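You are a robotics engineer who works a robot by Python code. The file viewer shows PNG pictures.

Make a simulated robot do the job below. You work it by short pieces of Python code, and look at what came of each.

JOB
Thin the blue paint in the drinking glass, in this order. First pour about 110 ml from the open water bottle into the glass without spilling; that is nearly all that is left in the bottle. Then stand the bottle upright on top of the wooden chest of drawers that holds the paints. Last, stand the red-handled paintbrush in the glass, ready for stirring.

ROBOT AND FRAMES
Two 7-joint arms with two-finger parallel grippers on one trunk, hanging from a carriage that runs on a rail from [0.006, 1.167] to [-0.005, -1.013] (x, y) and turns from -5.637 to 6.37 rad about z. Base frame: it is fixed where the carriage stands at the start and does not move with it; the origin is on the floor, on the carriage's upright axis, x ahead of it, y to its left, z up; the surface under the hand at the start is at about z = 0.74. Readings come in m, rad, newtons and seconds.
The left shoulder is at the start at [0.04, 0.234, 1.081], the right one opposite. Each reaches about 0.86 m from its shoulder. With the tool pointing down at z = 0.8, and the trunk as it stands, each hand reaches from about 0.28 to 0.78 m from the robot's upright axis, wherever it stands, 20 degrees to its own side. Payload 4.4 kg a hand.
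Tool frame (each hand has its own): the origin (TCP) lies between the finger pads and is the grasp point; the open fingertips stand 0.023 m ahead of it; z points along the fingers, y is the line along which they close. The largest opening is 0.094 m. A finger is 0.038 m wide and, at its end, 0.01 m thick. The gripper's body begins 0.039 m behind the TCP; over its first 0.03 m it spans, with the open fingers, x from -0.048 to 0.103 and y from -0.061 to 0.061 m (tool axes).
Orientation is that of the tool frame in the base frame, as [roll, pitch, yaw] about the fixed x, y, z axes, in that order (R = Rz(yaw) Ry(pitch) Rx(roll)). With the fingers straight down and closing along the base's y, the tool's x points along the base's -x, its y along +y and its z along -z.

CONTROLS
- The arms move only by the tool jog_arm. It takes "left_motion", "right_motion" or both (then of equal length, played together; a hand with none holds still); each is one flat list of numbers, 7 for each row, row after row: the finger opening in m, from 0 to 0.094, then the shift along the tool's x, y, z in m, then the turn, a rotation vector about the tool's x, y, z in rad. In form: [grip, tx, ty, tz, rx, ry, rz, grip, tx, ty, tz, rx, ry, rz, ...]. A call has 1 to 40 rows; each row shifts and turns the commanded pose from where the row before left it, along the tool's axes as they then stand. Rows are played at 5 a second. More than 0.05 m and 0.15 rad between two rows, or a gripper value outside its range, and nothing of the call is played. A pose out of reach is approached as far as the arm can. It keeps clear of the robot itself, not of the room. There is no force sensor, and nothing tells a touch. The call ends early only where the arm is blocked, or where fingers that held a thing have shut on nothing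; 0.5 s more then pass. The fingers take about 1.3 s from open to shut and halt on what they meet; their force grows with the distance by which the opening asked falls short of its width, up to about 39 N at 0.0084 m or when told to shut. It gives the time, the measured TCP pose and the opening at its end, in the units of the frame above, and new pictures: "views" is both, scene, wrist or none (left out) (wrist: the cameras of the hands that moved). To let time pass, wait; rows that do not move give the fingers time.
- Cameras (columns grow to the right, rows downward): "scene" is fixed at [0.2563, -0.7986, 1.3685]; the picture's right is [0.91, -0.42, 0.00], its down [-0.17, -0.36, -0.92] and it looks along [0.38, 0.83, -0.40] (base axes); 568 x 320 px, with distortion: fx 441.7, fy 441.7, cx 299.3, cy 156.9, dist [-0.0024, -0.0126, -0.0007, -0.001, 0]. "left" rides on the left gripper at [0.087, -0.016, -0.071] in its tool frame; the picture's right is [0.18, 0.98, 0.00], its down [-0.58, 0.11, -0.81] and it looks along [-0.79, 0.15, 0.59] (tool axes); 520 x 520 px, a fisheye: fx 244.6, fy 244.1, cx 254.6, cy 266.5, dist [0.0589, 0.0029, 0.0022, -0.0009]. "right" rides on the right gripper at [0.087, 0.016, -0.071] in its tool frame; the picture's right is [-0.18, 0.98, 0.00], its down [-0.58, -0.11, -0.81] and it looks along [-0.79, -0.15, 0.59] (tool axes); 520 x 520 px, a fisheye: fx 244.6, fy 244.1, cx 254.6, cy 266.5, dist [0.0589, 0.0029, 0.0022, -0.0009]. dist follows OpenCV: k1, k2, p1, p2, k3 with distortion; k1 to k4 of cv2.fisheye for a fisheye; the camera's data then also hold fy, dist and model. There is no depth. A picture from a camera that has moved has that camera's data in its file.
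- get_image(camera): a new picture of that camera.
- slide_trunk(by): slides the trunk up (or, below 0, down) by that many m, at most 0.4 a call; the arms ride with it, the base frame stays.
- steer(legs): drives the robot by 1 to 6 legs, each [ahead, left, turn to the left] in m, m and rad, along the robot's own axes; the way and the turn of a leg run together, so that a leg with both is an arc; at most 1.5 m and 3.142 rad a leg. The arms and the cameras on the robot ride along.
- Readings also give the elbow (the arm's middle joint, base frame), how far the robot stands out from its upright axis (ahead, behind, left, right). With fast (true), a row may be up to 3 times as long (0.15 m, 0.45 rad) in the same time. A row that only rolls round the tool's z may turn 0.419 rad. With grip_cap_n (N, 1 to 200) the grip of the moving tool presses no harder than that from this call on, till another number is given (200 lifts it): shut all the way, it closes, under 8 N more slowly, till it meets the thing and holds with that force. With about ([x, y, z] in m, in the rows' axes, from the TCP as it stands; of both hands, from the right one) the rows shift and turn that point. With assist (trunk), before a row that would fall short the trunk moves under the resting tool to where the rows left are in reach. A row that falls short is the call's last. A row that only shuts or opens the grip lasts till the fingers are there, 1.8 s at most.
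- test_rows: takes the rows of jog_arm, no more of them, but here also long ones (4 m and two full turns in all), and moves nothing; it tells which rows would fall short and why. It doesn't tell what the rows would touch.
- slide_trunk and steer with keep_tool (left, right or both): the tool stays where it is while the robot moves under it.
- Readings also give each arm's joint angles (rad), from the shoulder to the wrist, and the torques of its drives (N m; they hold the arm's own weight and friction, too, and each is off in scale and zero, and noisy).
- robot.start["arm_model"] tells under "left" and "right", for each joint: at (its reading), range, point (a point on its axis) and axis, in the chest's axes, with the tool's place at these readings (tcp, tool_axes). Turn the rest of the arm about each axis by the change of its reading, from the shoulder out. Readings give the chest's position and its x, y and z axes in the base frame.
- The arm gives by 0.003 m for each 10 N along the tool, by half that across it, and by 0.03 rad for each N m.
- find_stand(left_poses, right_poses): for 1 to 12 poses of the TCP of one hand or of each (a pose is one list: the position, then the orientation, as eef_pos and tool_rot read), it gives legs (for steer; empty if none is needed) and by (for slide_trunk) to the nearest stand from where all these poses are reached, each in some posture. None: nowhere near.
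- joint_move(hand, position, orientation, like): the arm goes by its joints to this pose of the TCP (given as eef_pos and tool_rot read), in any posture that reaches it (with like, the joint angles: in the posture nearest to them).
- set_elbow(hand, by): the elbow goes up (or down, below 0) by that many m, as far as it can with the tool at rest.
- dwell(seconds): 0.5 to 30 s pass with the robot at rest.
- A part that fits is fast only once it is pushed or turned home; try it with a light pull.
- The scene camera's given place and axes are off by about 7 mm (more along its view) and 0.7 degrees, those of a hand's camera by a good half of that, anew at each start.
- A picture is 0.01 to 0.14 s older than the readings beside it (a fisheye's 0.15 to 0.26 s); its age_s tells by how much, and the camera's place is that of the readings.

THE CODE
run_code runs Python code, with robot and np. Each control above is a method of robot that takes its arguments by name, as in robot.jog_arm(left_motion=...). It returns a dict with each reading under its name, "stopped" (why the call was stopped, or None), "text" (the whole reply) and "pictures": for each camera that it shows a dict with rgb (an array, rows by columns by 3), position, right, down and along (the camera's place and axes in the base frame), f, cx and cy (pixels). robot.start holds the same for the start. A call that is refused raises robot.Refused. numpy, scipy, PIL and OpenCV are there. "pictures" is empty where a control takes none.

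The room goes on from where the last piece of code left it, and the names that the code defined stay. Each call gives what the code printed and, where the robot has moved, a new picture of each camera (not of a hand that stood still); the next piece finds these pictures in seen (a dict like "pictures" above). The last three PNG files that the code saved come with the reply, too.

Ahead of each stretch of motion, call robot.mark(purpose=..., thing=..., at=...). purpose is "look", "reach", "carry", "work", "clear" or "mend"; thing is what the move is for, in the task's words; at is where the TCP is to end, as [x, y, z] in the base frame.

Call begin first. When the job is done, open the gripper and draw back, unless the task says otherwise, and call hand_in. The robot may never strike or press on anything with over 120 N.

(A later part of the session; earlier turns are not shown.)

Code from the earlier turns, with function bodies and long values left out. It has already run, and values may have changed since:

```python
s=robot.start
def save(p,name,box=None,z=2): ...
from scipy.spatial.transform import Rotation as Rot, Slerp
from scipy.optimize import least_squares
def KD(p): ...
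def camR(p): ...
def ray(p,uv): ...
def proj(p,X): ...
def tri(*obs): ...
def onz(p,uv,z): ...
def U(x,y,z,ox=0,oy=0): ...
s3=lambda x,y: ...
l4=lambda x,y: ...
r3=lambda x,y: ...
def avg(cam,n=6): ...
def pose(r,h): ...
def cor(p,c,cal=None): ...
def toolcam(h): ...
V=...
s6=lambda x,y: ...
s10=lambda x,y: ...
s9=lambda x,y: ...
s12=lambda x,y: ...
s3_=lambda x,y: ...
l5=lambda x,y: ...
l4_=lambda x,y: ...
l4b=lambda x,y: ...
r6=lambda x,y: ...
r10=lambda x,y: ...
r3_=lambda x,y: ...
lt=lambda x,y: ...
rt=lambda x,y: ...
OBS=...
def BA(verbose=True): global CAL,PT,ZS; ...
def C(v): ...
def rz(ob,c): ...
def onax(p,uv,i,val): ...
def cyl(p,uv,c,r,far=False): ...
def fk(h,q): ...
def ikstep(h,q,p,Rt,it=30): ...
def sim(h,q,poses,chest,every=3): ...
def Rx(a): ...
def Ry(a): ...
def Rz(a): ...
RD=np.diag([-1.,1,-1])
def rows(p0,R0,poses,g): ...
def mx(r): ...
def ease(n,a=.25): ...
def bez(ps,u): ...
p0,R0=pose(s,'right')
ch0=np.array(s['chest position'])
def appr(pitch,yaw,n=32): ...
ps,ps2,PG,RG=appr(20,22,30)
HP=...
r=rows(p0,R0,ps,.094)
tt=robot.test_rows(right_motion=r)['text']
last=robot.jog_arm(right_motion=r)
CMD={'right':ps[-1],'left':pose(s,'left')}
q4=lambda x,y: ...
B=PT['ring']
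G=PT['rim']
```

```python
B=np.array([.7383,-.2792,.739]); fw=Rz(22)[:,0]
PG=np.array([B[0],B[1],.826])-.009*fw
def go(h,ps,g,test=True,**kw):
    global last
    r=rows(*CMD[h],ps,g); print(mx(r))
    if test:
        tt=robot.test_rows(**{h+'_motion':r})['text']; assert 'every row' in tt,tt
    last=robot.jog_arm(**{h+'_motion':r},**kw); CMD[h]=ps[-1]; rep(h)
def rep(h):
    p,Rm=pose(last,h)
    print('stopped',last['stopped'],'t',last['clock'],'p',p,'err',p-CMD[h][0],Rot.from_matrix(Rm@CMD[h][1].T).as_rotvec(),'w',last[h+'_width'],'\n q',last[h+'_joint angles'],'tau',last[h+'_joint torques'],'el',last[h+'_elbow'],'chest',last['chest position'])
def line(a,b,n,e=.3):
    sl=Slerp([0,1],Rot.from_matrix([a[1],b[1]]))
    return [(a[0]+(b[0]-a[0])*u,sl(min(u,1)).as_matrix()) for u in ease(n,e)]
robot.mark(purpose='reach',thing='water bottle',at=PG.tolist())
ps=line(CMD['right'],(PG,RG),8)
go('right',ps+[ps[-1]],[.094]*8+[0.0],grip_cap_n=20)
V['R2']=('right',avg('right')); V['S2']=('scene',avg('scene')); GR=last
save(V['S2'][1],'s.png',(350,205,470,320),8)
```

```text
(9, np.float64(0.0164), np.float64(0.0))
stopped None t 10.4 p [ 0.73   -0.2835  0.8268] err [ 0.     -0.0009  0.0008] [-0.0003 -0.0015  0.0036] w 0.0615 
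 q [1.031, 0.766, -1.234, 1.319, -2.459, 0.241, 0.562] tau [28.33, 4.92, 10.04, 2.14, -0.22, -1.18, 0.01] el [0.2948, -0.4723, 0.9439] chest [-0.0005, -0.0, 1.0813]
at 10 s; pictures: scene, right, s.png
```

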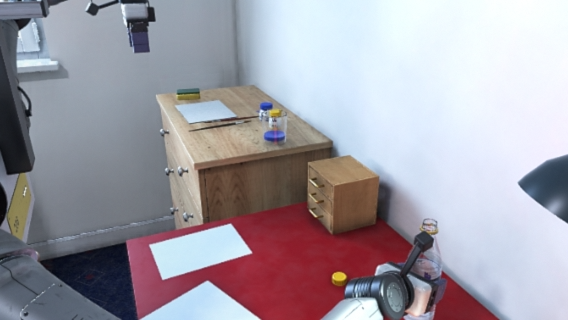

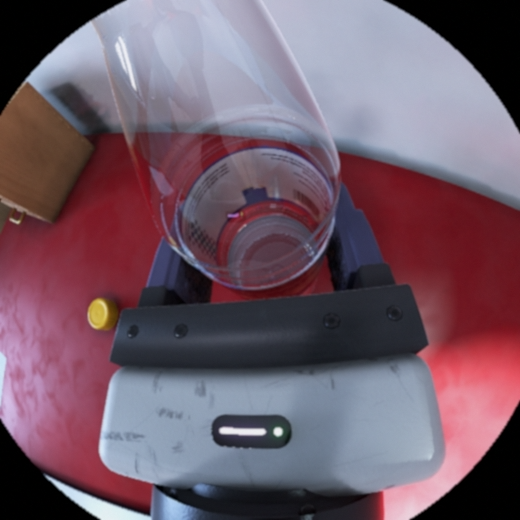

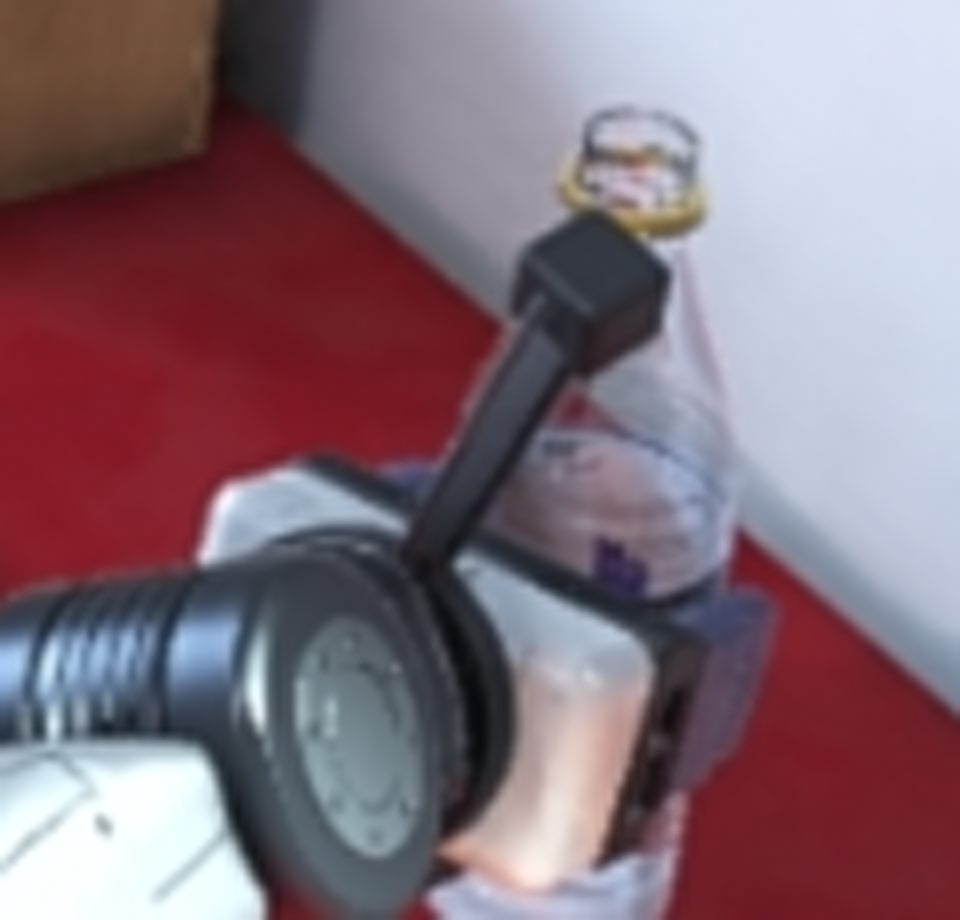

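```python
pg,Rg=pose(GR,'right')
# bottle frame: origin at base centre, z up its axis, x away from the hand
Rb=Rz(22); T_p=Rb.T@(pg-B); T_R=Rb.T@Rg; HB=.2135; RM=.013
print(T_p)
def bott(theta,psi,spin):  # tilt toward the left of heading psi, spin about own axis
    return Rz(psi)@Rx(-theta)@Rz(spin)
def pourpose(lip,theta,psi,spin):
    Rt=Rz(psi)@Rx(-theta); base=np.array(lip)-Rt@[0,RM,HB]; Rb=Rt@Rz(spin)
    return base+Rb@T_p,Rb@T_R
def basepose(base,Rb): return np.array(base)+Rb@T_p,Rb@T_R
LIFT=np.array([.70,-.245,1.01])
psl=[(bez([PG,PG+[0,0,.13],LIFT],u),RG) for u in ease(10,.3)]
q=sim('right',last['right_joint angles'],psl,ch0,9)
YR=.52; ch1=ch0+[0,YR,0]; a=(LIFT+[0,YR,0],RG)
seq=[pourpose([G[0],G[1]-.02,.975],70,10,20),pourpose([G[0],G[1]-.015,.955],90,10,25),pourpose([G[0],G[1]-.01,.955],115,10,28),pourpose([G[0],G[1]-.02,.975],70,10,20),basepose([.56,.45,.88],Rz(45)),basepose([.56,.45,.847],Rz(45))]
for b in seq:
    print('->',b[0],b[1][:,2]); q=sim('right',q,line(a,b,12),ch1,6); a=b
b=(a[0]-.1*a[1][:,2],a[1]); q=sim('right',q,line(a,b,12),ch1,11); a=b
b=(np.array([.52,.2,1.05]),a[1]); q=sim('right',q,line(a,b,12),ch1,11)
print('LEFT')
a=(CMD['left'][0]+[0,YR,0],CMD['left'][1]); q=last['left_joint angles']
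def ins(yaw,lean=38):
    Rm=Rz(yaw)@Ry(-(90-lean))@Rz(180)@RD; tip=np.array([G[0],G[1],.859])-.029*Rz(yaw)[:,0]
    return tip-Rm@[-.138,0,.019],Rm
for b in [(np.array([.58,.70,1.08]),Rz(-70)@RD),(np.array([.693,.70,.94]),Rz(-180)@RD),(np.array([.693,.70,.87]),Rz(-180)@RD),(np.array([.68,.70,1.04]),Rz(-180)@RD),(ins(-45)[0]+[0,0,.11],ins(-45)[1]),ins(-45)]:
    print('->',b[0],b[1][:,2]); q=sim('left',q,line(a,b,12),ch1,11); a=b
save(V['R2'][1],'r.png',(160,130,350,305),7)
```

```text
[-0.0093 -0.0009  0.0878]
0 [ 1.04  0.77 -1.23  1.32 -2.46  0.25  0.56] 0.0 el [ 0.295 -0.472  0.943] wr [ 0.589 -0.34   0.887]
9 [ 1.29  0.85 -1.21  1.64 -2.35  0.62  0.64] 0.0 el [ 0.301 -0.497  1.019] wr [ 0.559 -0.302  1.065]
-> [0.7377 0.3036 0.948 ] [ 0.9053 -0.0529 -0.4214]
0 [ 1.3   0.85 -1.22  1.64 -2.35  0.63  0.63] 0.0 el [0.301 0.023 1.019] wr [0.559 0.219 1.065]
6 [ 1.43  0.74 -1.46  1.56 -2.57  0.83  0.24] 0.0 el [0.336 0.057 1.042] wr [0.58  0.275 1.045]
11 [ 1.48  0.64 -1.61  1.5  -2.74  0.94  0.03] 0.0 el [0.357 0.087 1.051] wr [0.591 0.312 1.016]
-> [0.7384 0.307  0.9727] [ 0.897  -0.1879 -0.4001]
0 [ 1.48  0.64 -1.61  1.5  -2.74  0.95  0.03] 0.0 el [0.357 0.087 1.051] wr [0.591 0.313 1.017]
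6 [ 1.55  0.61 -1.68  1.5  -2.73  1.04 -0.12] 0.0001 el [0.364 0.097 1.071] wr [0.592 0.328 1.03 ]
11 [ 1.59  0.59 -1.72  1.49 -2.72  1.09 -0.21] 0.0 el [0.368 0.104 1.083] wr [0.593 0.337 1.038]
-> [0.7353 0.3312 1.0246] [ 0.9023 -0.3451 -0.2584]
0 [ 1.59  0.59 -1.73  1.49 -2.73  1.1  -0.22] 0.0 el [0.369 0.104 1.083] wr [0.593 0.338 1.038]
6 [ 1.67  0.52 -1.8   1.49 -2.75  1.23 -0.37] 0.0 el [0.378 0.126 1.109] wr [0.59  0.369 1.057]
11 [ 1.72  0.48 -1.85  1.49 -2.77  1.3  -0.46] 0.0 el [0.383 0.14  1.125] wr [0.589 0.387 1.066]
-> [0.7377 0.3036 0.948 ] [ 0.9053 -0.0529 -0.4214]
0 [ 1.72  0.48 -1.85  1.49 -2.77  1.29 -0.46] 0.0 el [0.383 0.139 1.124] wr [0.589 0.386 1.066]
6 [ 1.58  0.58 -1.7   1.5  -2.74  1.1  -0.16] 0.0 el [0.369 0.105 1.08 ] wr [0.59  0.343 1.04 ]
11 [ 1.48  0.64 -1.61  1.5  -2.74  0.94  0.03] 0.0 el [0.357 0.087 1.051] wr [0.591 0.312 1.016]
-> [0.554  0.4428 0.9678] [ 0.6626  0.6669 -0.3408]
0 [ 1.48  0.65 -1.61  1.51 -2.73  0.94  0.04] 0.0 el [0.356 0.085 1.051] wr [0.588 0.313 1.018]
6 [ 1.34  0.77 -1.39  1.89 -2.47  0.81  0.41] 0.0 el [0.324 0.047 1.021] wr [0.499 0.322 1.039]
11 [ 1.16  0.78 -1.23  2.07 -2.49  0.67  0.72] 0.0 el [0.306 0.043 0.976] wr [0.447 0.335 1.023]
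-> [0.554  0.4428 0.9348] [ 0.6626  0.6669 -0.3408]
0 [ 1.16  0.78 -1.23  2.07 -2.5   0.66  0.72] 0.0 el [0.306 0.043 0.976] wr [0.447 0.335 1.022]
6 [ 1.11  0.78 -1.24  2.05 -2.54  0.64  0.73] 0.0 el [0.302 0.044 0.964] wr [0.447 0.335 1.002]
11 [ 1.09  0.78 -1.24  2.05 -2.57  0.62  0.73] 0.0 el [0.299 0.045 0.956] wr [0.447 0.335 0.99 ]
0 [ 1.09  0.78 -1.24  2.05 -2.57  0.62  0.73] 0.0 el [0.298 0.044 0.957] wr [0.446 0.334 0.99 ]
11 [ 1.09  1.04 -1.2   2.3  -2.49  0.62  0.76] 0.0 el [ 0.234 -0.023  0.992] wr [0.38  0.268 1.024]
0 [ 1.09  1.05 -1.2   2.3  -2.48  0.61  0.75] 0.0 el [ 0.233 -0.025  0.994] wr [0.381 0.265 1.025]
11 [ 1.38  1.39 -1.29  2.04 -1.26  0.47 -0.32] 0.0001 el [ 0.135 -0.078  1.072] wr [0.413 0.092 1.105]
LEFT
-> [0.58 0.7  1.08] [ 0.  0. -1.]
0 [ 0.07  2.08  0.3   1.87  2.18 -1.74  0.39] 0.0001 el [0.056 1.076 1.275] wr [0.357 0.972 1.347]
11 [-1.1   2.57  1.27  1.45  1.97 -1.58 -0.38] 0.0158 el [0.338 0.933 1.224] wr [0.581 0.715 1.242]
-> [0.693 0.7   0.94 ] [ 0.  0. -1.]
0 [-1.14  2.57  1.33  1.45  1.94 -1.61 -0.4 ] 0.0129 el [0.343 0.933 1.214] wr [0.583 0.712 1.24 ]
11 [-1.15  2.57  0.99  1.06  2.07 -1.3  -2.57] 0.1766 el [0.346 0.936 1.2  ] wr [0.661 0.849 1.177]
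-> [0.693 0.7   0.87 ] [ 0.  0. -1.]
0 [-1.15  2.57  0.99  1.06  2.07 -1.29 -2.57] 0.1769 el [0.346 0.936 1.199] wr [0.661 0.849 1.177]
11 [-1.15  2.57  0.87  1.1   2.12 -1.13 -2.57] 0.2062 el [0.347 0.938 1.196] wr [0.658 0.858 1.14 ]
-> [0.68 0.7  1.04] [ 0.  0. -1.]
0 [-1.15  2.57  0.87  1.1   2.12 -1.14 -2.57] 0.2044 el [0.347 0.938 1.196] wr [0.658 0.857 1.141]
11 [-1.15  2.57  1.2   1.03  1.98 -1.54 -2.54] 0.1434 el [0.346 0.934 1.206] wr [0.655 0.833 1.239]
-> [0.7535 0.4182 1.0894] [ 0.5572 -0.5572 -0.6157]
0 [-1.15  2.57  1.2   1.04  1.97 -1.52 -2.55] 0.1451 el [0.346 0.934 1.206] wr [0.654 0.831 1.239]
11 [-1.15  2.57  1.29  1.2   1.67 -0.58 -2.78] 0.3349 el [0.345 0.933 1.208] wr [0.63  0.777 1.246]
-> [0.7535 0.4182 0.9794] [ 0.5572 -0.5572 -0.6157]
0 [-1.15  2.57  1.29  1.21  1.67 -0.58 -2.77] 0.3349 el [0.345 0.933 1.208] wr [0.63  0.777 1.245]
11 [-1.15  2.57  1.11  1.29  1.44 -0.37 -2.51] 0.3534 el [0.346 0.935 1.203] wr [0.628 0.771 1.182]
at 10 s; pictures: r.png
```

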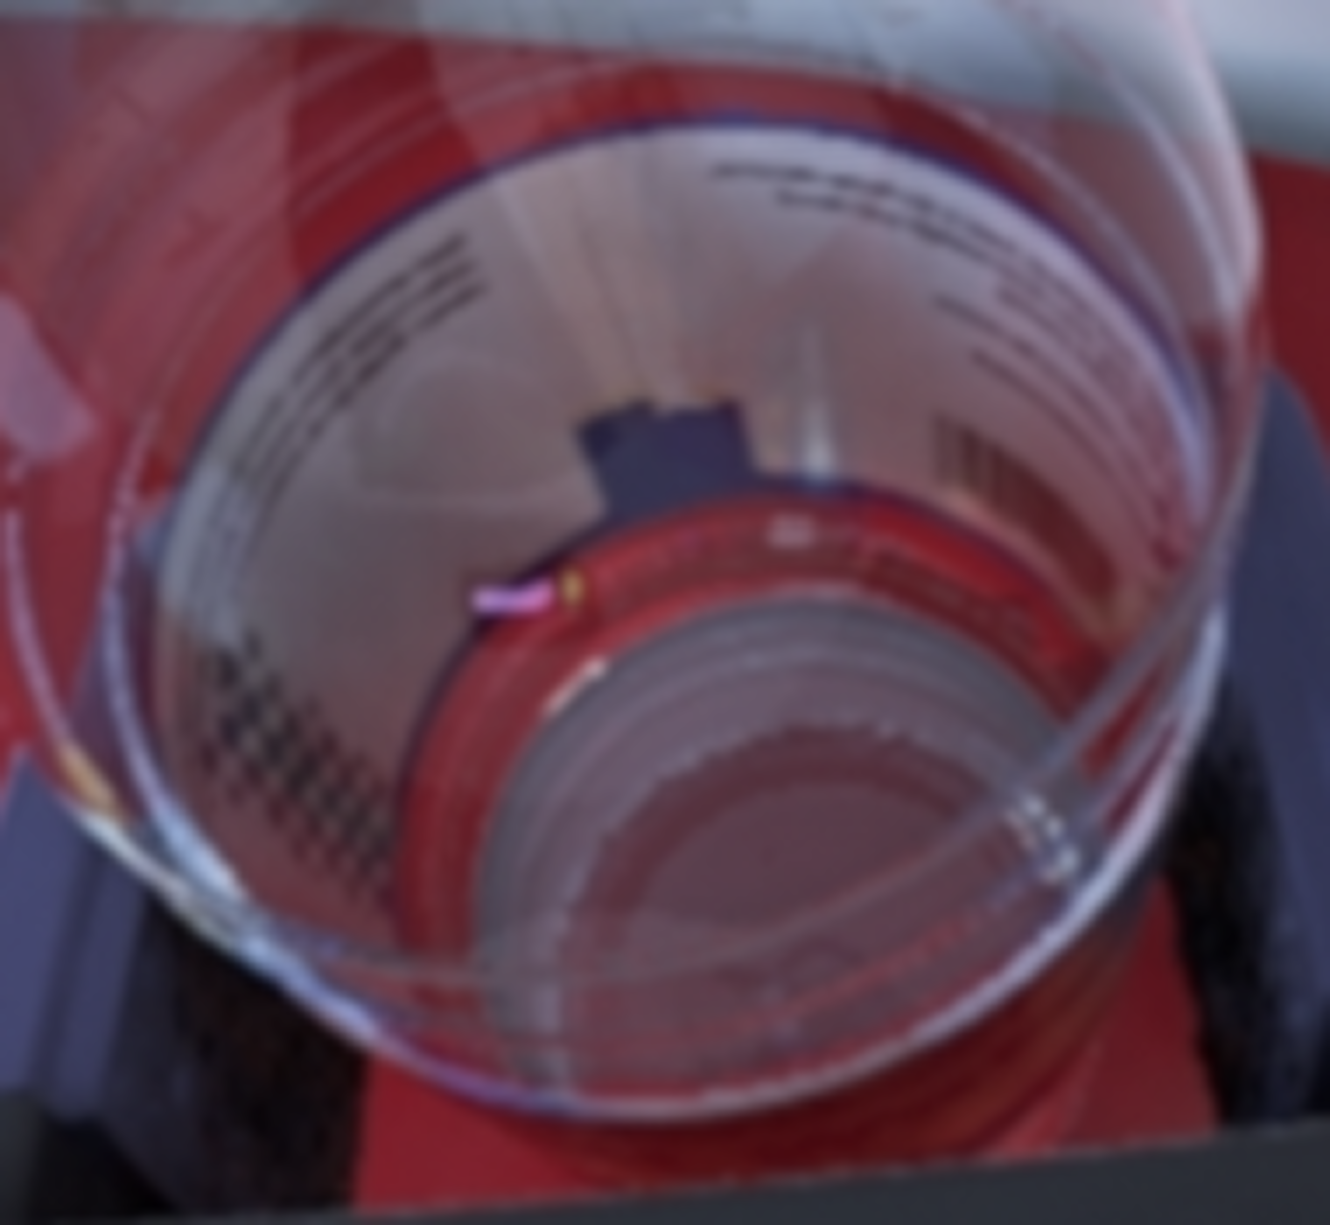

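```python
a=(np.array([.58,.70,1.08]),Rz(-70)@RD); q,e=ikstep('left',[1.7,.6,-1.55,1.45,1.8,-1.7,-.38],a[0]-ch1,a[1]); print(q,e)
for b in [(np.array([.693,.70,.94]),Rz(-180)@RD),(np.array([.693,.70,.87]),Rz(-180)@RD),(np.array([.68,.70,1.04]),Rz(-180)@RD),(ins(-45)[0]+[0,0,.11],ins(-45)[1]),ins(-45)]:
    print('->',b[0],b[1][:,2]); q=sim('left',q,line(a,b,12),ch1,11); a=b
def circ(v,pts,r,x0):
    p=C(v)
    def f(x): return [np.linalg.norm(onz(p,uv,x[2])[:2]-x[:2])-r for uv in pts]
    o=least_squares(f,x0); return o.x,np.abs(o.fun).max()
u7=lambda l:[U(x,y,7,160,130) for x,y in l]
print('label top',circ('R2',u7([(750,115),(500,160),(300,300),(175,500),(1000,185),(1150,330),(700,1122),(400,1060),(1000,1010)]),.0325,[.738,-.279,.85]))
print('label bot',circ('R2',u7([(800,495),(600,548),(450,700),(408,870),(1000,570),(1090,660)]),.0325,[.738,-.279,.80]))
W=u7([(820,585),(680,618),(560,700),(490,810),(472,920),(505,1040),(950,622),(1060,720)])
for r_ in [.030,.031,.032]: print('water',r_,circ('R2',W,r_,[.738,-.279,.78]))
for r_ in [.026,.028,.030]: print('bottom',r_,circ('R2',u7([(850,725),(720,748),(620,820),(570,930),(570,1020),(960,752)]),r_,[.738,-.279,.74]))
```

```text
[ 1.8355  0.5713 -1.5329  1.4505  1.7736 -1.7753 -0.3175] 8.56953861309511e-05
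-> [0.693 0.7   0.94 ] [ 0.  0. -1.]
0 [ 1.83  0.57 -1.53  1.44  1.77 -1.77 -0.35] 0.0 el [0.36  0.93  1.168] wr [0.582 0.7   1.24 ]
11 [ 1.6   0.34 -1.57  0.92  1.58 -1.6  -2.57] 0.0001 el [0.403 0.85  1.092] wr [0.693 0.7   1.102]
-> [0.693 0.7   0.87 ] [ 0.  0. -1.]
0 [ 1.6   0.34 -1.57  0.92  1.58 -1.6  -2.57] 0.0 el [0.403 0.85  1.092] wr [0.693 0.7   1.101]
11 [ 1.5   0.34 -1.59  0.9   1.55 -1.5  -2.57] 0.0 el [0.403 0.848 1.057] wr [0.693 0.7   1.032]
-> [0.68 0.7  1.04] [ 0.  0. -1.]
0 [ 1.51  0.34 -1.59  0.91  1.55 -1.5  -2.57] 0.0 el [0.402 0.849 1.058] wr [0.693 0.7   1.035]
11 [ 1.74  0.35 -1.53  0.93  1.64 -1.74 -2.55] 0.0 el [0.397 0.853 1.144] wr [0.68  0.7   1.202]
-> [0.7535 0.4182 1.0894] [ 0.5572 -0.5572 -0.6157]
0 [ 1.74  0.34 -1.53  0.94  1.64 -1.73 -2.55] 0.0 el [0.397 0.852 1.144] wr [0.679 0.696 1.203]
11 [ 1.69 -0.05 -1.42  0.7   1.57 -0.85 -3.  ] 0.0526 el [0.409 0.706 1.131] wr [0.663 0.508 1.189]
-> [0.7535 0.4182 0.9794] [ 0.5572 -0.5572 -0.6157]
0 [ 1.69 -0.05 -1.43  0.71  1.57 -0.84 -3.  ] 0.0521 el [0.409 0.706 1.13 ] wr [0.663 0.508 1.187]
11 [ 1.57 -0.01 -1.59  0.79  1.57 -0.65 -3.  ] 0.0348 el [0.414 0.72  1.083] wr [0.663 0.508 1.079]
label top (array([ 0.7378, -0.2782,  0.8487]), np.float64(0.0008321030597991039))
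label bot (array([ 0.7413, -0.2759,  0.7928]), np.float64(0.00039279081124597715))
water 0.03 (array([ 0.7389, -0.2781,  0.7842]), np.float64(0.0006027673241034322))
water 0.031 (array([ 0.7403, -0.2771,  0.7792]), np.float64(0.0006228595690385905))
water 0.032 (array([ 0.7417, -0.2761,  0.7743]), np.float64(0.0006429518140909016))
bottom 0.026 (array([ 0.7352, -0.2813,  0.7709]), np.float64(0.00033115471839838956))
bottom 0.028 (array([ 0.7381, -0.2792,  0.7584]), np.float64(0.0003566281466831876))
bottom 0.03 (array([ 0.741 , -0.2772,  0.7459]), np.float64(0.00038210158148967513))
at 10 s; pictures: none, as the robot has not moved
```

```python
robot.mark(purpose='carry',thing='water bottle',at=(LIFT+[0,YR,0]).tolist())
go('right',psl,0.0)
assert last['stopped'] is None and last['right_width']>.055
last=robot.steer(legs=[[0,YR,0]]); print(last['text'])
V['R3']=('right',avg('right')); V['S3']=('scene',avg('scene')); V['L3']=('left',avg('left')); ST3=last
save(V['S3'][1],'s.png',(180,30,360,180),7)
```

```text
(10, np.float64(0.0312), np.float64(0.0))
stopped None t 12.7 p [ 0.6998 -0.2457  1.0126] err [-0.0002 -0.0007  0.0026] [-0.001  -0.0018  0.0037] w 0.0609 
 q [1.318, 0.859, -1.241, 1.646, -2.347, 0.611, 0.656] tau [28.3, 2.0, 12.36, 1.32, -0.79, -1.32, 0.1] el [0.3015, -0.4993, 1.0253] chest [-0.0002, 0.0003, 1.0811]
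clock: 16.1
left_eef_pos: [0.3592, 0.9713, 1.1872]
left_tool_rot: [3.141, 0.0, 3.136]
left_width: 0.0942
left_joint angles: [0.089, 2.075, 0.293, 1.866, 2.175, -1.754, 0.405]
left_joint torques: [7.6, 13.88, 7.9, -4.37, -0.21, 0.03, 0.1]
left_elbow: [0.0572, 1.073, 1.2708]
right_eef_pos: [0.7017, 0.2684, 1.0106]
right_tool_rot: [3.137, -1.221, 0.387]
right_width: 0.0609
right_joint angles: [1.318, 0.859, -1.241, 1.646, -2.347, 0.611, 0.658]
right_joint torques: [28.09, 2.07, 12.55, 1.72, -0.9, -1.21, 0.13]
right_elbow: [0.3007, 0.0137, 1.0266]
trunk travel left (down, up): [-0.218, 0.552]
robot x, y, heading: [0.0054, 0.5176, -0.005]
stands out: [0.741, 0.094, 0.639, 0.577]
chest position: [0.0045, 0.5174, 1.0816]
chest axes: [[1.0, -0.0046, -0.0001], [0.0046, 1.0, 0.0003], [0.0001, -0.0003, 1.0]]
at 16 s; pictures: scene, right, left, s.png
```

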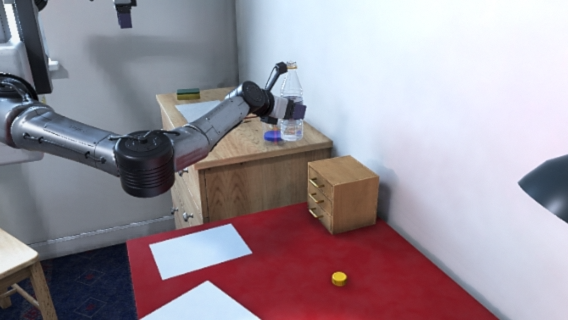

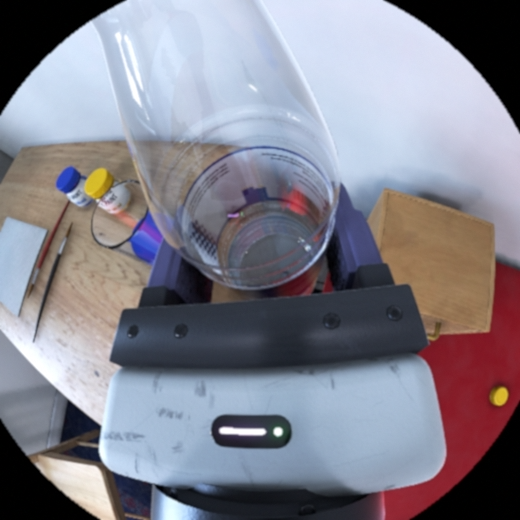

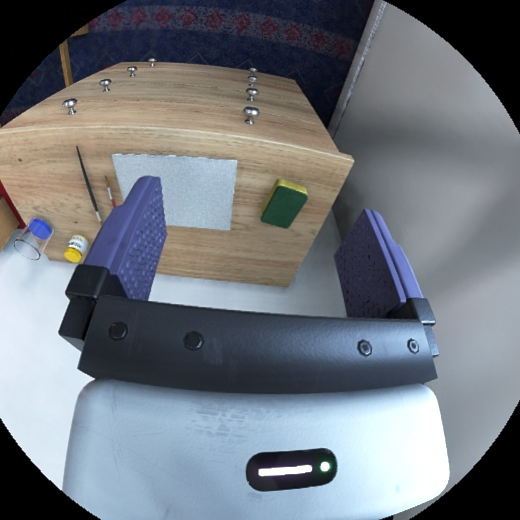

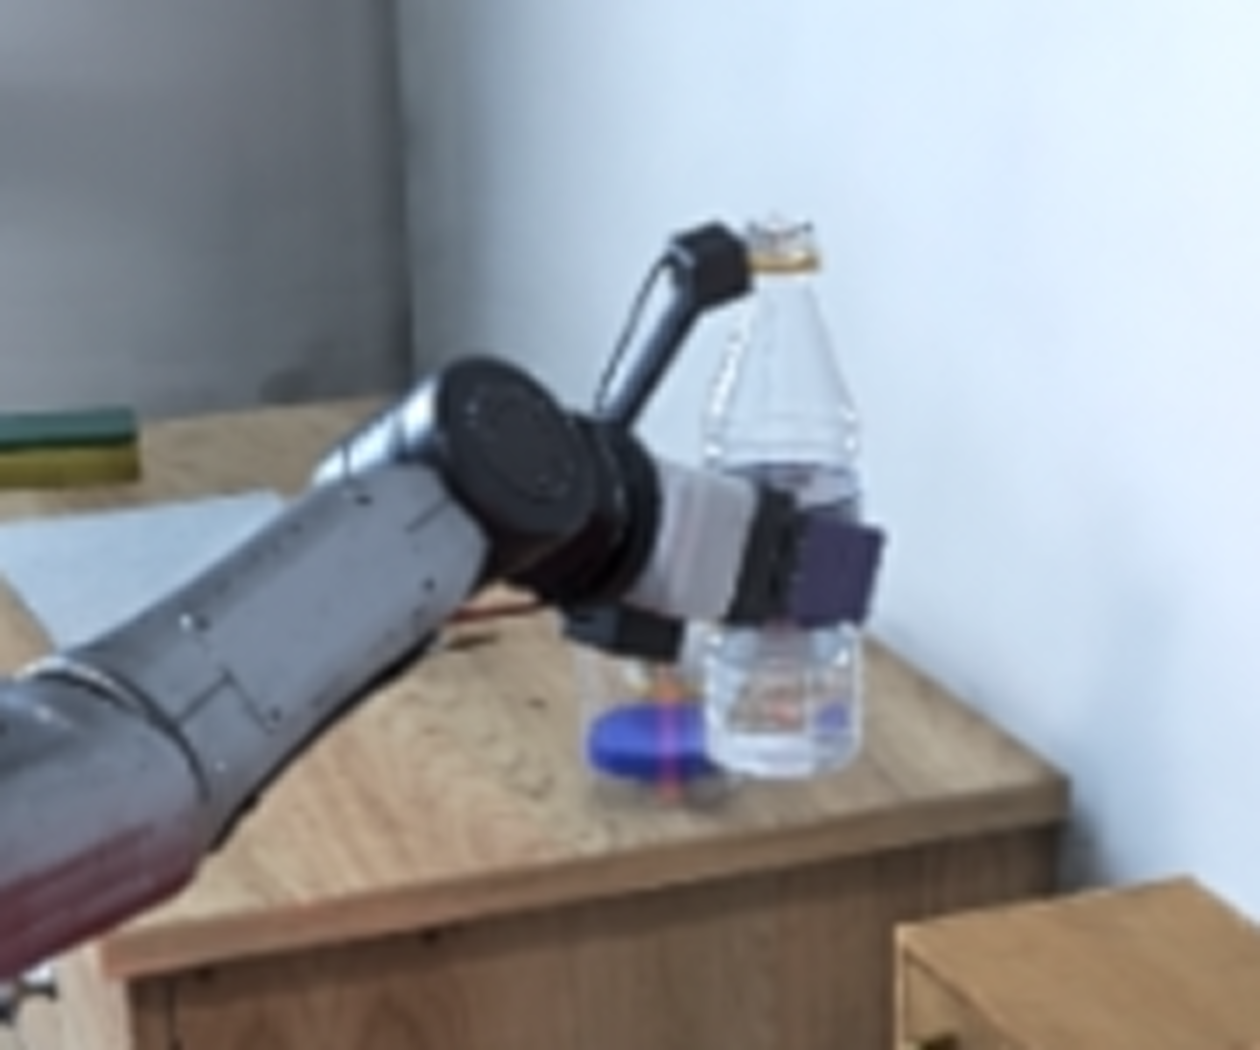

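```python
ch1=np.array(last['chest position'])
LV=(np.array([.60,.67,1.03]),Rz(-62)@Ry(-25)@RD)
q,e=ikstep('left',[1.7,.6,-1.55,1.45,1.8,-1.3,-.38],LV[0]-ch1,LV[1]); print(q,e)
q0=np.array(last['left_joint angles'])
for u in np.linspace(0,1,7):
    t,Rm,pts,_=fk('left',q0+(q-q0)*u); print((t+ch1).round(3),Rm[:,2].round(2),(pts[3]+ch1).round(3))
CMD['left']=pose(last,'left'); CMD['right']=pose(last,'right')
r=rows(*CMD['left'],line(CMD['left'],LV,16),.094); print(mx(r),robot.test_rows(left_motion=r)['text'])
psL=[(bez([CMD['left'][0],[.36,.93,1.0],[.45,.8,1.0],LV[0]],u),Rz(-62*u)@Ry(-25*u)@RD) for u in ease(18)]
r=rows(*CMD['left'],psL,.094); print(mx(r),robot.test_rows(left_motion=r)['text']); sim('left',q0,psL,ch1)
save(V['R3'][1],'r.png',(0,140,200,360),6)
save(V['L3'][1],'l.png',(0,120,260,280),6)
```

```text
[ 1.7364  0.6966 -1.5494  1.6061  1.7751 -1.2629 -0.1701] 1.8083110844986015e-05
[0.359 0.974 1.187] [ 0. -0. -1.] [0.058 1.075 1.272]
[0.365 1.029 1.128] [ 0.12 -0.22 -0.97] [0.038 1.112 1.187]
[0.403 1.029 1.06 ] [ 0.18 -0.4  -0.9 ] [0.064 1.126 1.105]
[0.466 0.974 1.01 ] [ 0.19 -0.53 -0.83] [0.129 1.116 1.048]
[0.53  0.878 0.994] [ 0.15 -0.57 -0.81] [0.213 1.084 1.034]
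[0.576 0.768 1.006] [ 0.14 -0.52 -0.84] [0.293 1.033 1.065]
[0.6  0.67 1.03] [ 0.2  -0.37 -0.91] [0.347 0.968 1.133]
(16, np.float64(0.0372), np.float64(0.1029)) every row is in reach
(18, np.float64(0.0403), np.float64(0.0861)) every row is in reach
0 [ 0.09  2.07  0.29  1.88  2.17 -1.74  0.41] 0.0001 el [0.058 1.076 1.271] wr [0.359 0.97  1.345]
3 [ 0.07  1.97  0.27  2.04  2.06 -1.62  0.39] 0.0 el [0.064 1.093 1.237] wr [0.355 0.952 1.285]
6 [-0.16  1.98  0.34  2.18  1.94 -1.32  0.31] 0.0 el [0.099 1.092 1.232] wr [0.369 0.908 1.212]
9 [-0.48  2.15  0.51  2.15  1.94 -1.02  0.19] 0.0 el [0.17  1.057 1.262] wr [0.411 0.853 1.177]
12 [-0.75  2.35  0.72  1.95  2.04 -0.87 -0.03] 0.0 el [0.252 1.002 1.27 ] wr [0.48  0.791 1.169]
15 [-0.95  2.52  0.91  1.67  2.18 -0.88 -0.3 ] 0.0 el [0.314 0.951 1.252] wr [0.552 0.74  1.175]
17 [-0.98  2.55  0.94  1.61  2.21 -0.9  -0.35] 0.0001 el [0.326 0.939 1.246] wr [0.568 0.73  1.177]
at 16 s; pictures: scene, r.png, l.png
```

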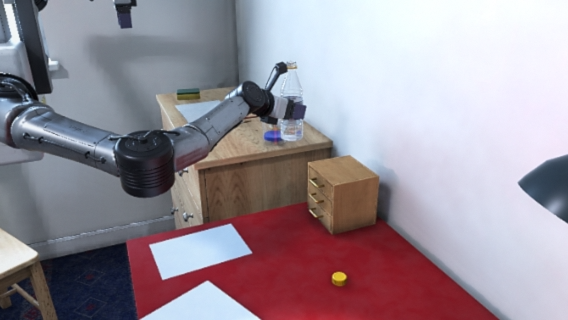

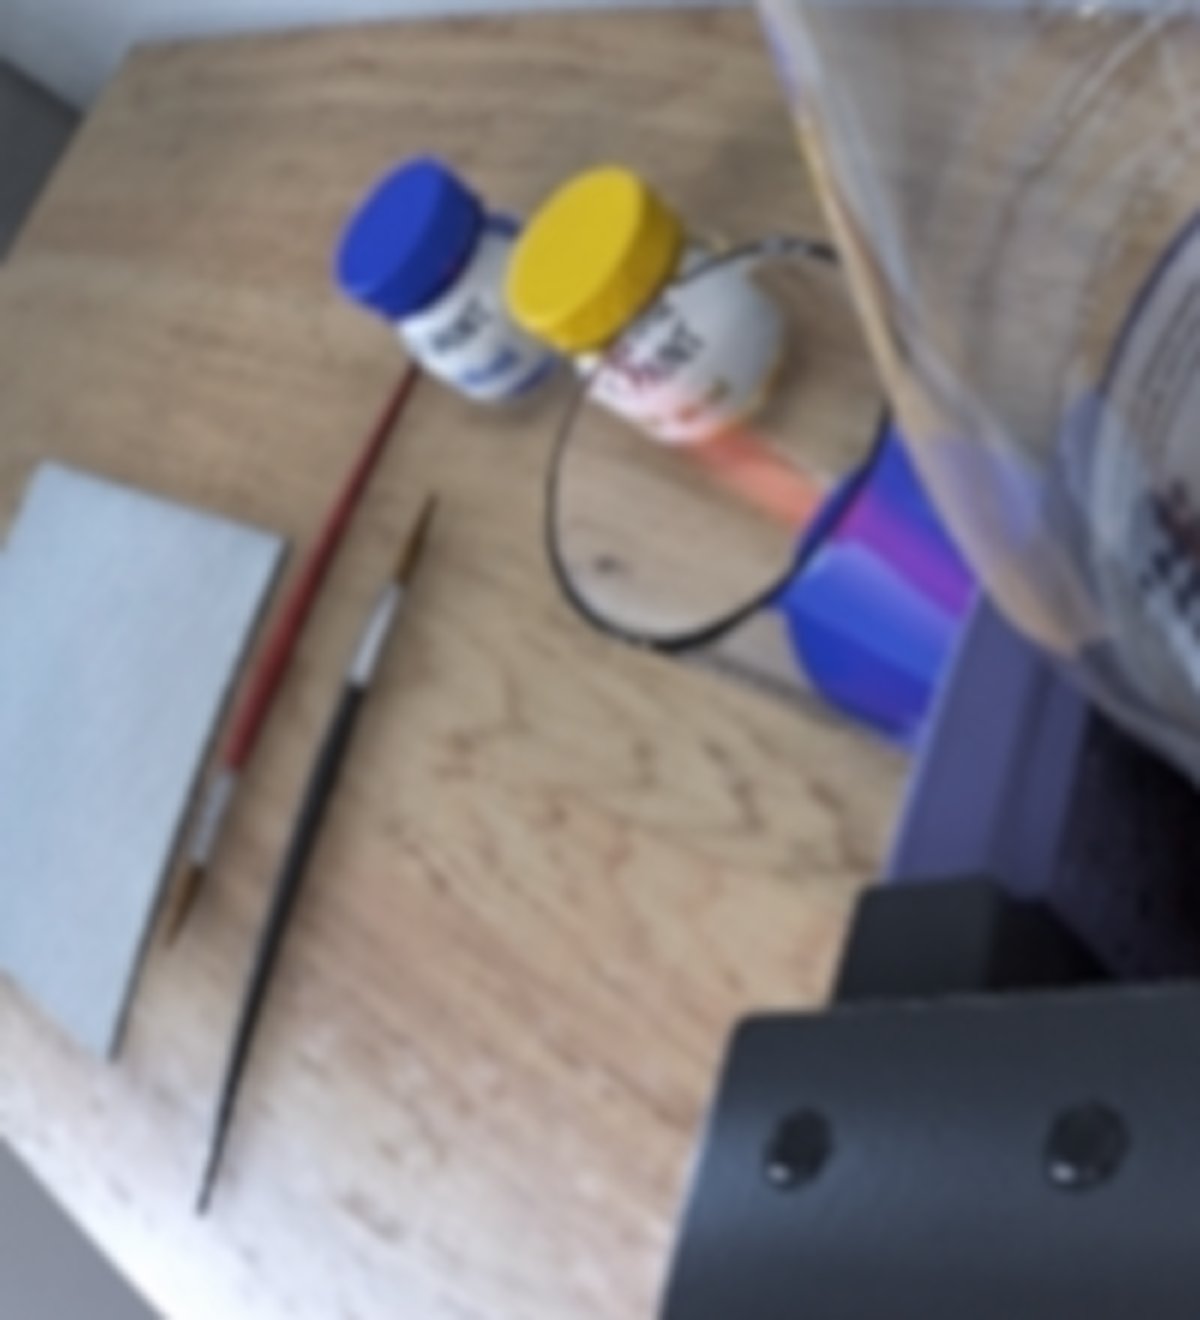

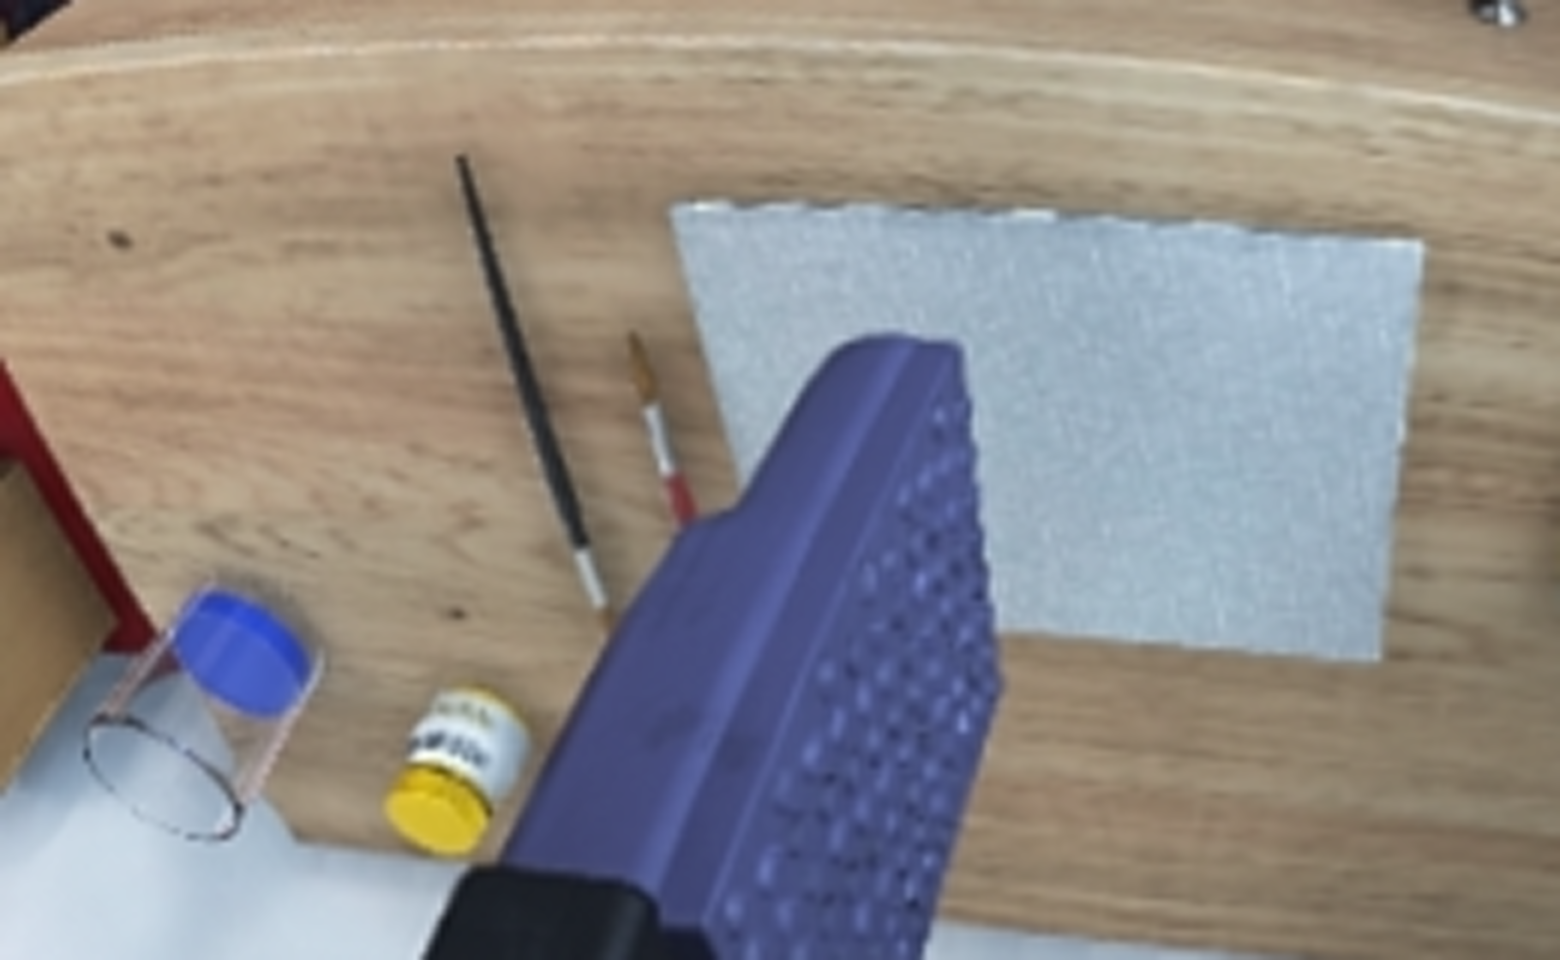

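```python
robot.mark(purpose='look',thing='drinking glass',at=LV[0].tolist())
last=robot.joint_move(hand='left',position=LV[0].tolist(),orientation=Rot.from_matrix(LV[1]).as_euler('xyz').tolist(),like=q.tolist())
CMD['left']=LV; rep('left'); rep('right')
V['L4']=('left',avg('left')); ST4=last
save(V['L4'][1],'l.png',(100,20,420,320),5)
```

```text
stopped None t 20.1 p [0.6    0.67   1.0305] err [0.     0.     0.0005] [-0.003   0.      0.0058] w 0.0942 
 q [1.693, 0.702, -1.485, 1.606, 1.74, -1.299, -0.161] tau [20.56, -1.59, 10.05, -0.27, -0.19, 0.44, 0.08] el [0.3494, 0.9656, 1.1226] chest [0.0033, 0.5162, 1.0811]
stopped None t 20.1 p [0.7016 0.2682 1.0105] err [-0.0001 -0.0002 -0.0001] [-0.0006 -0.0003 -0.0019] w 0.0609 
 q [1.316, 0.859, -1.241, 1.646, -2.347, 0.611, 0.658] tau [27.96, 2.7, 12.35, 1.49, -0.81, -1.32, 0.11] el [0.3008, 0.0154, 1.0242] chest [0.0033, 0.5162, 1.0811]
at 20 s; pictures: scene, left, l.png
```

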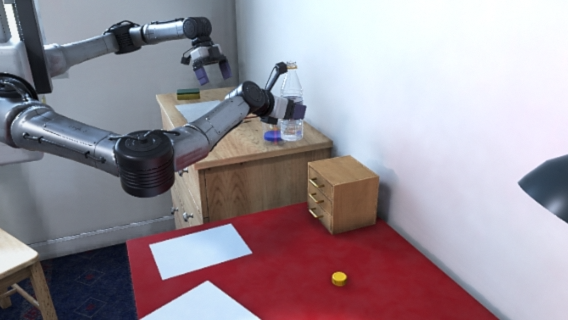

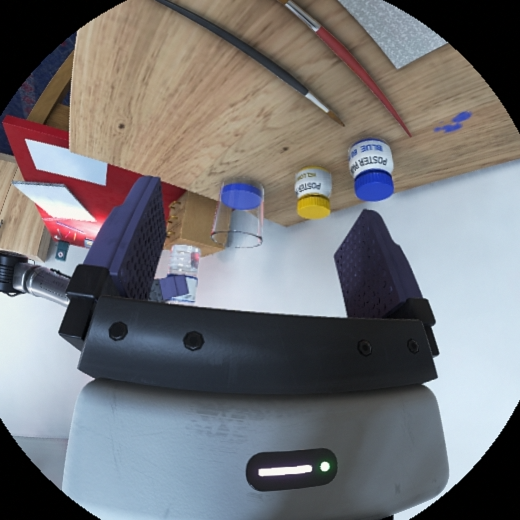

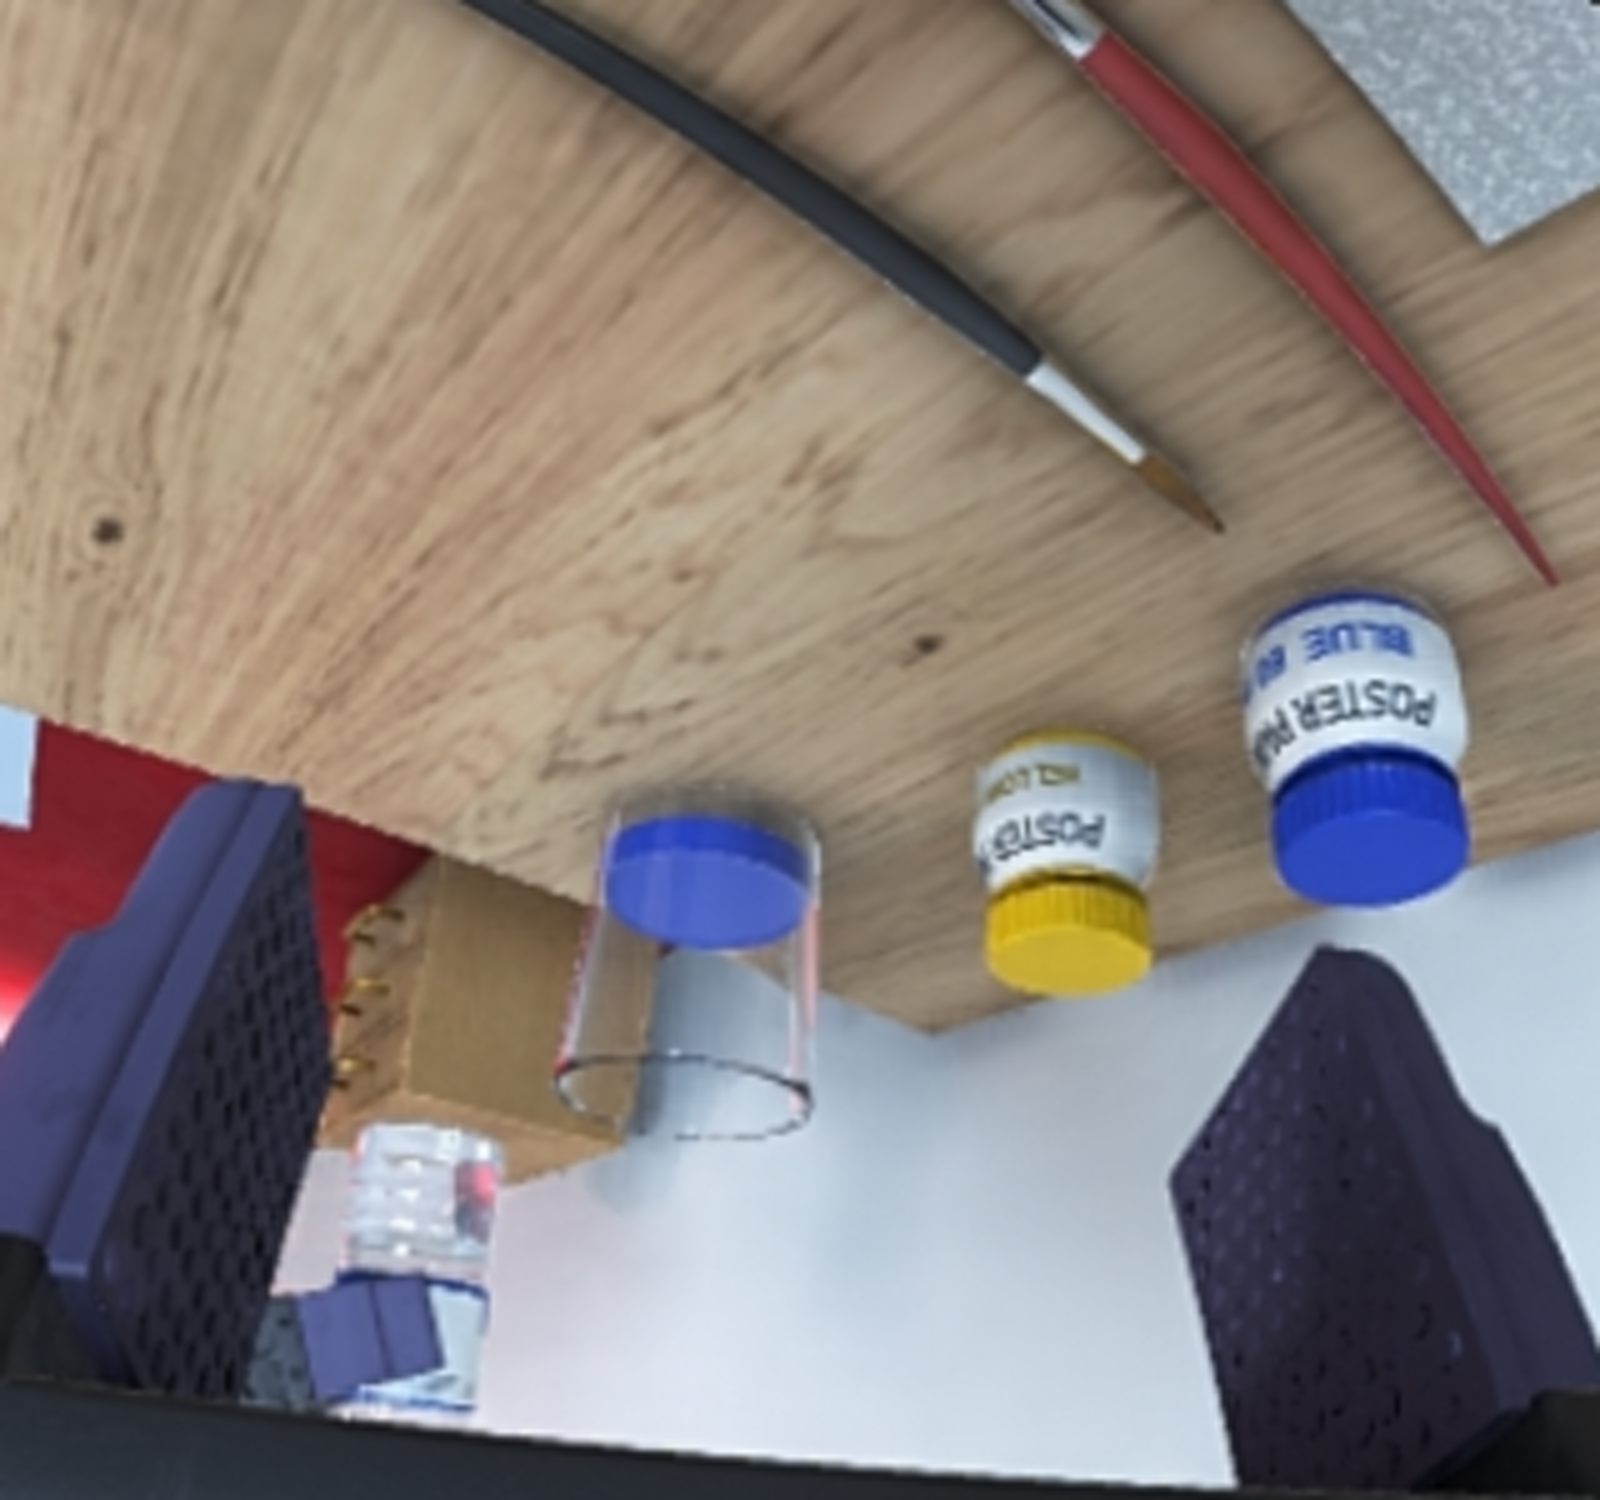

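```python
a6=lambda x,y:('R3',U(x,y,6,0,140)); b6=lambda x,y:('L3',U(x,y,6,0,120)); c5=lambda x,y:('L4',U(x,y,5,100,20))
OBS['C_knot']+=[b6(120,239),c5(107,531)]
OBS['C_knot2']+=[a6(604,565),b6(456,613),c5(928,644)]
OBS['pap1']=OBS.pop('C_pap1')+[a6(107,1058),b6(668,207)]
OBS['pap2']=OBS.pop('C_pap2')+[b6(1424,242)]
OBS['pap3']=[a6(283,540),c5(1488,246),s10(570,264)]
OBS['pap4']=[a6(45,460),b6(1382,661),s10(390,100)]
OBS['blk1']+=[a6(202,1215),b6(460,155)]
OBS['blk2']+=[a6(435,492),c5(1223,532)]
OBS['C_back']+=[b6(299,840),c5(935,1036)]
OBS['rim']+=[b6(162,778),c5(684,1096)]
OBS['ycap']+=[a6(574,245),b6(436,822),c5(1069,960)]
OBS['bluecap']+=[a6(389,224),c5(1371,857)]
OBS['red_tip']=[l4b(1198,194),a6(168,948),b6(632,331)]
OBS['red_fa']=[l4b(1176,233),a6(198,864),b6(651,405)]
OBS['red_fb']=[l4b(1151,272),a6(229,770),b6(672,475),c5(1092,47)]
OBS['red_end']=[l4b(1058,431),c5(1556,584)]
OBS['blk_fb']=[a6(356,683),b6(582,548),c5(1034,370)]
BA()
def circN(obs,x0):
    def f(x):
        th=np.linspace(0,2*np.pi,1440); X=np.c_[x[0]+x[3]*np.cos(th),x[1]+x[3]*np.sin(th),0*th+x[2]]; pr={}; r=[]
        for v,uv in obs:
            if v not in pr: pr[v]=proj(C(v),X)
            P=pr[v]; i=min(np.linalg.norm(P-uv,axis=1).argmin(),len(P)-2); d=P[i+1]-P[i]; d/=np.linalg.norm(d); e=uv-P[i]; r.append(d[0]*e[1]-d[1]*e[0])
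        return r
    o=least_squares(f,x0,diff_step=1e-4); return o.x,np.abs(o.fun).max().round(2)
print('rim',circN([c5(556,1083),c5(600,1060),c5(680,1055),c5(760,1070),c5(811,1105),c5(770,1134),c5(700,1137),c5(585,1112),b6(86,742),b6(170,741),b6(240,810),b6(190,835),b6(125,798),a6(549,520),a6(580,400),a6(600,625),a6(700,638),a6(800,560),a6(885,420),a6(790,245),a6(700,268)],[.725,.447,.937,.039]))
print('paint top',circN([c5(606,880),c5(640,927),c5(720,949),c5(780,938),c5(809,895),c5(770,862),c5(690,842),c5(640,850),b6(210,699),b6(270,716),b6(174,640),b6(255,628)],[.725,.447,.868,.033]))
# retained volume vs tilt
prof=np.array([[0.002,.026],[.01,.030],[.135,.031],[.142,.029],[.163,.0205],[.187,.0115],[HB,.011]])
hh=np.linspace(.002,HB,600); rr=np.interp(hh,*prof.T)
def keep(th,head=0):
    t=np.radians(th); y0=np.clip((.011+((hh-HB)*np.cos(t)-head)/np.sin(t))/rr,-1,1)
    return np.sum(rr**2*(np.arccos(y0)-y0*np.sqrt(1-y0**2)))*(hh[1]-hh[0])*1e6
for th in [75,80,84,86,88,90,92,94,96,98,100,102,104,106,108]: print(th,round(keep(th)),round(keep(th,.002)))
```

```text
cost 55.29835500171494 {'scene': array([-0.0064, -0.    ,  0.0095,  0.0003, -0.0061, -0.0044]), 'left': array([-0.0012, -0.0008,  0.0079,  0.0041, -0.0046,  0.002 ]), 'right': array([-0.004 ,  0.0011,  0.0001, -0.0094, -0.0045,  0.0006])} [0.7405 0.8487 0.879 ]
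T_p1 [0.2922 0.1837 0.7406]
T_p2 [0.5016 0.1965 0.7405]
T_p3 [0.5123 0.0477 0.7404]
T_corner [0.2432 0.2258 0.7405]
cap [ 0.6493 -0.1253  0.7464]
T_minib [0.72   0.0395 0.7408]
M_1 [0.7209 0.042  0.8795]
M_2 [0.8498 0.0392 0.8786]
M_3 [0.7215 0.1885 0.879 ]
C_front [0.4539 0.3749 0.8485]
C_back [0.8972 0.3754 0.8486]
C_knot [0.5205 0.4774 0.8488]
C_knot2 [0.7081 0.5671 0.8488]
knob [0.4394 0.5734 0.7431]
rim [0.7251 0.4466 0.9396]
paint [0.7246 0.446  0.8663]
bluecap [0.7733 0.6467 0.9108]
ycap [0.773  0.5573 0.9112]
blk1 [0.4918 0.6473 0.8501]
blk2 [0.7168 0.6489 0.8561]
ring [ 0.7373 -0.2781  0.9385]
pap1 [0.5092 0.7223 0.8522]
pap2 [0.5016 0.9621 0.8507]
pap3 [0.6877 0.727  0.8532]
pap4 [0.6827 0.9684 0.8506]
red_tip [0.5564 0.699  0.8553]
red_fa [0.5855 0.6988 0.8555]
red_fb [0.6166 0.6989 0.8558]
red_end [0.7774 0.701  0.8542]
blk_fb [0.6575 0.6483 0.8559]
sc1 [ 0.0272  0.0388 -0.0482]
sc2 [ 0.0272  0.0213 -0.0482]
rail1 [ 0.0262  0.0467 -0.0581]
rail2 [ 0.0264  0.0465 -0.0398]
res M_1 L0 [ 1.8622 -1.6139]
res C_knot2 R3 [0.335  4.8359]
res pap1 R3 [0.3839 2.4702]
rim (array([0.7251, 0.4472, 0.9411, 0.0387]), np.float64(0.78))
paint top (array([0.7279, 0.4443, 0.8707, 0.0348]), np.float64(1.02))
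75 408 420
80 340 358
84 256 277
86 211 232
88 166 187
90 123 142
92 83 101
94 48 64
96 24 35
98 11 18
100 4 8
102 1 3
104 0 1
106 0 0
108 0 0
at 20 s; pictures: none, as the robot has not moved
```

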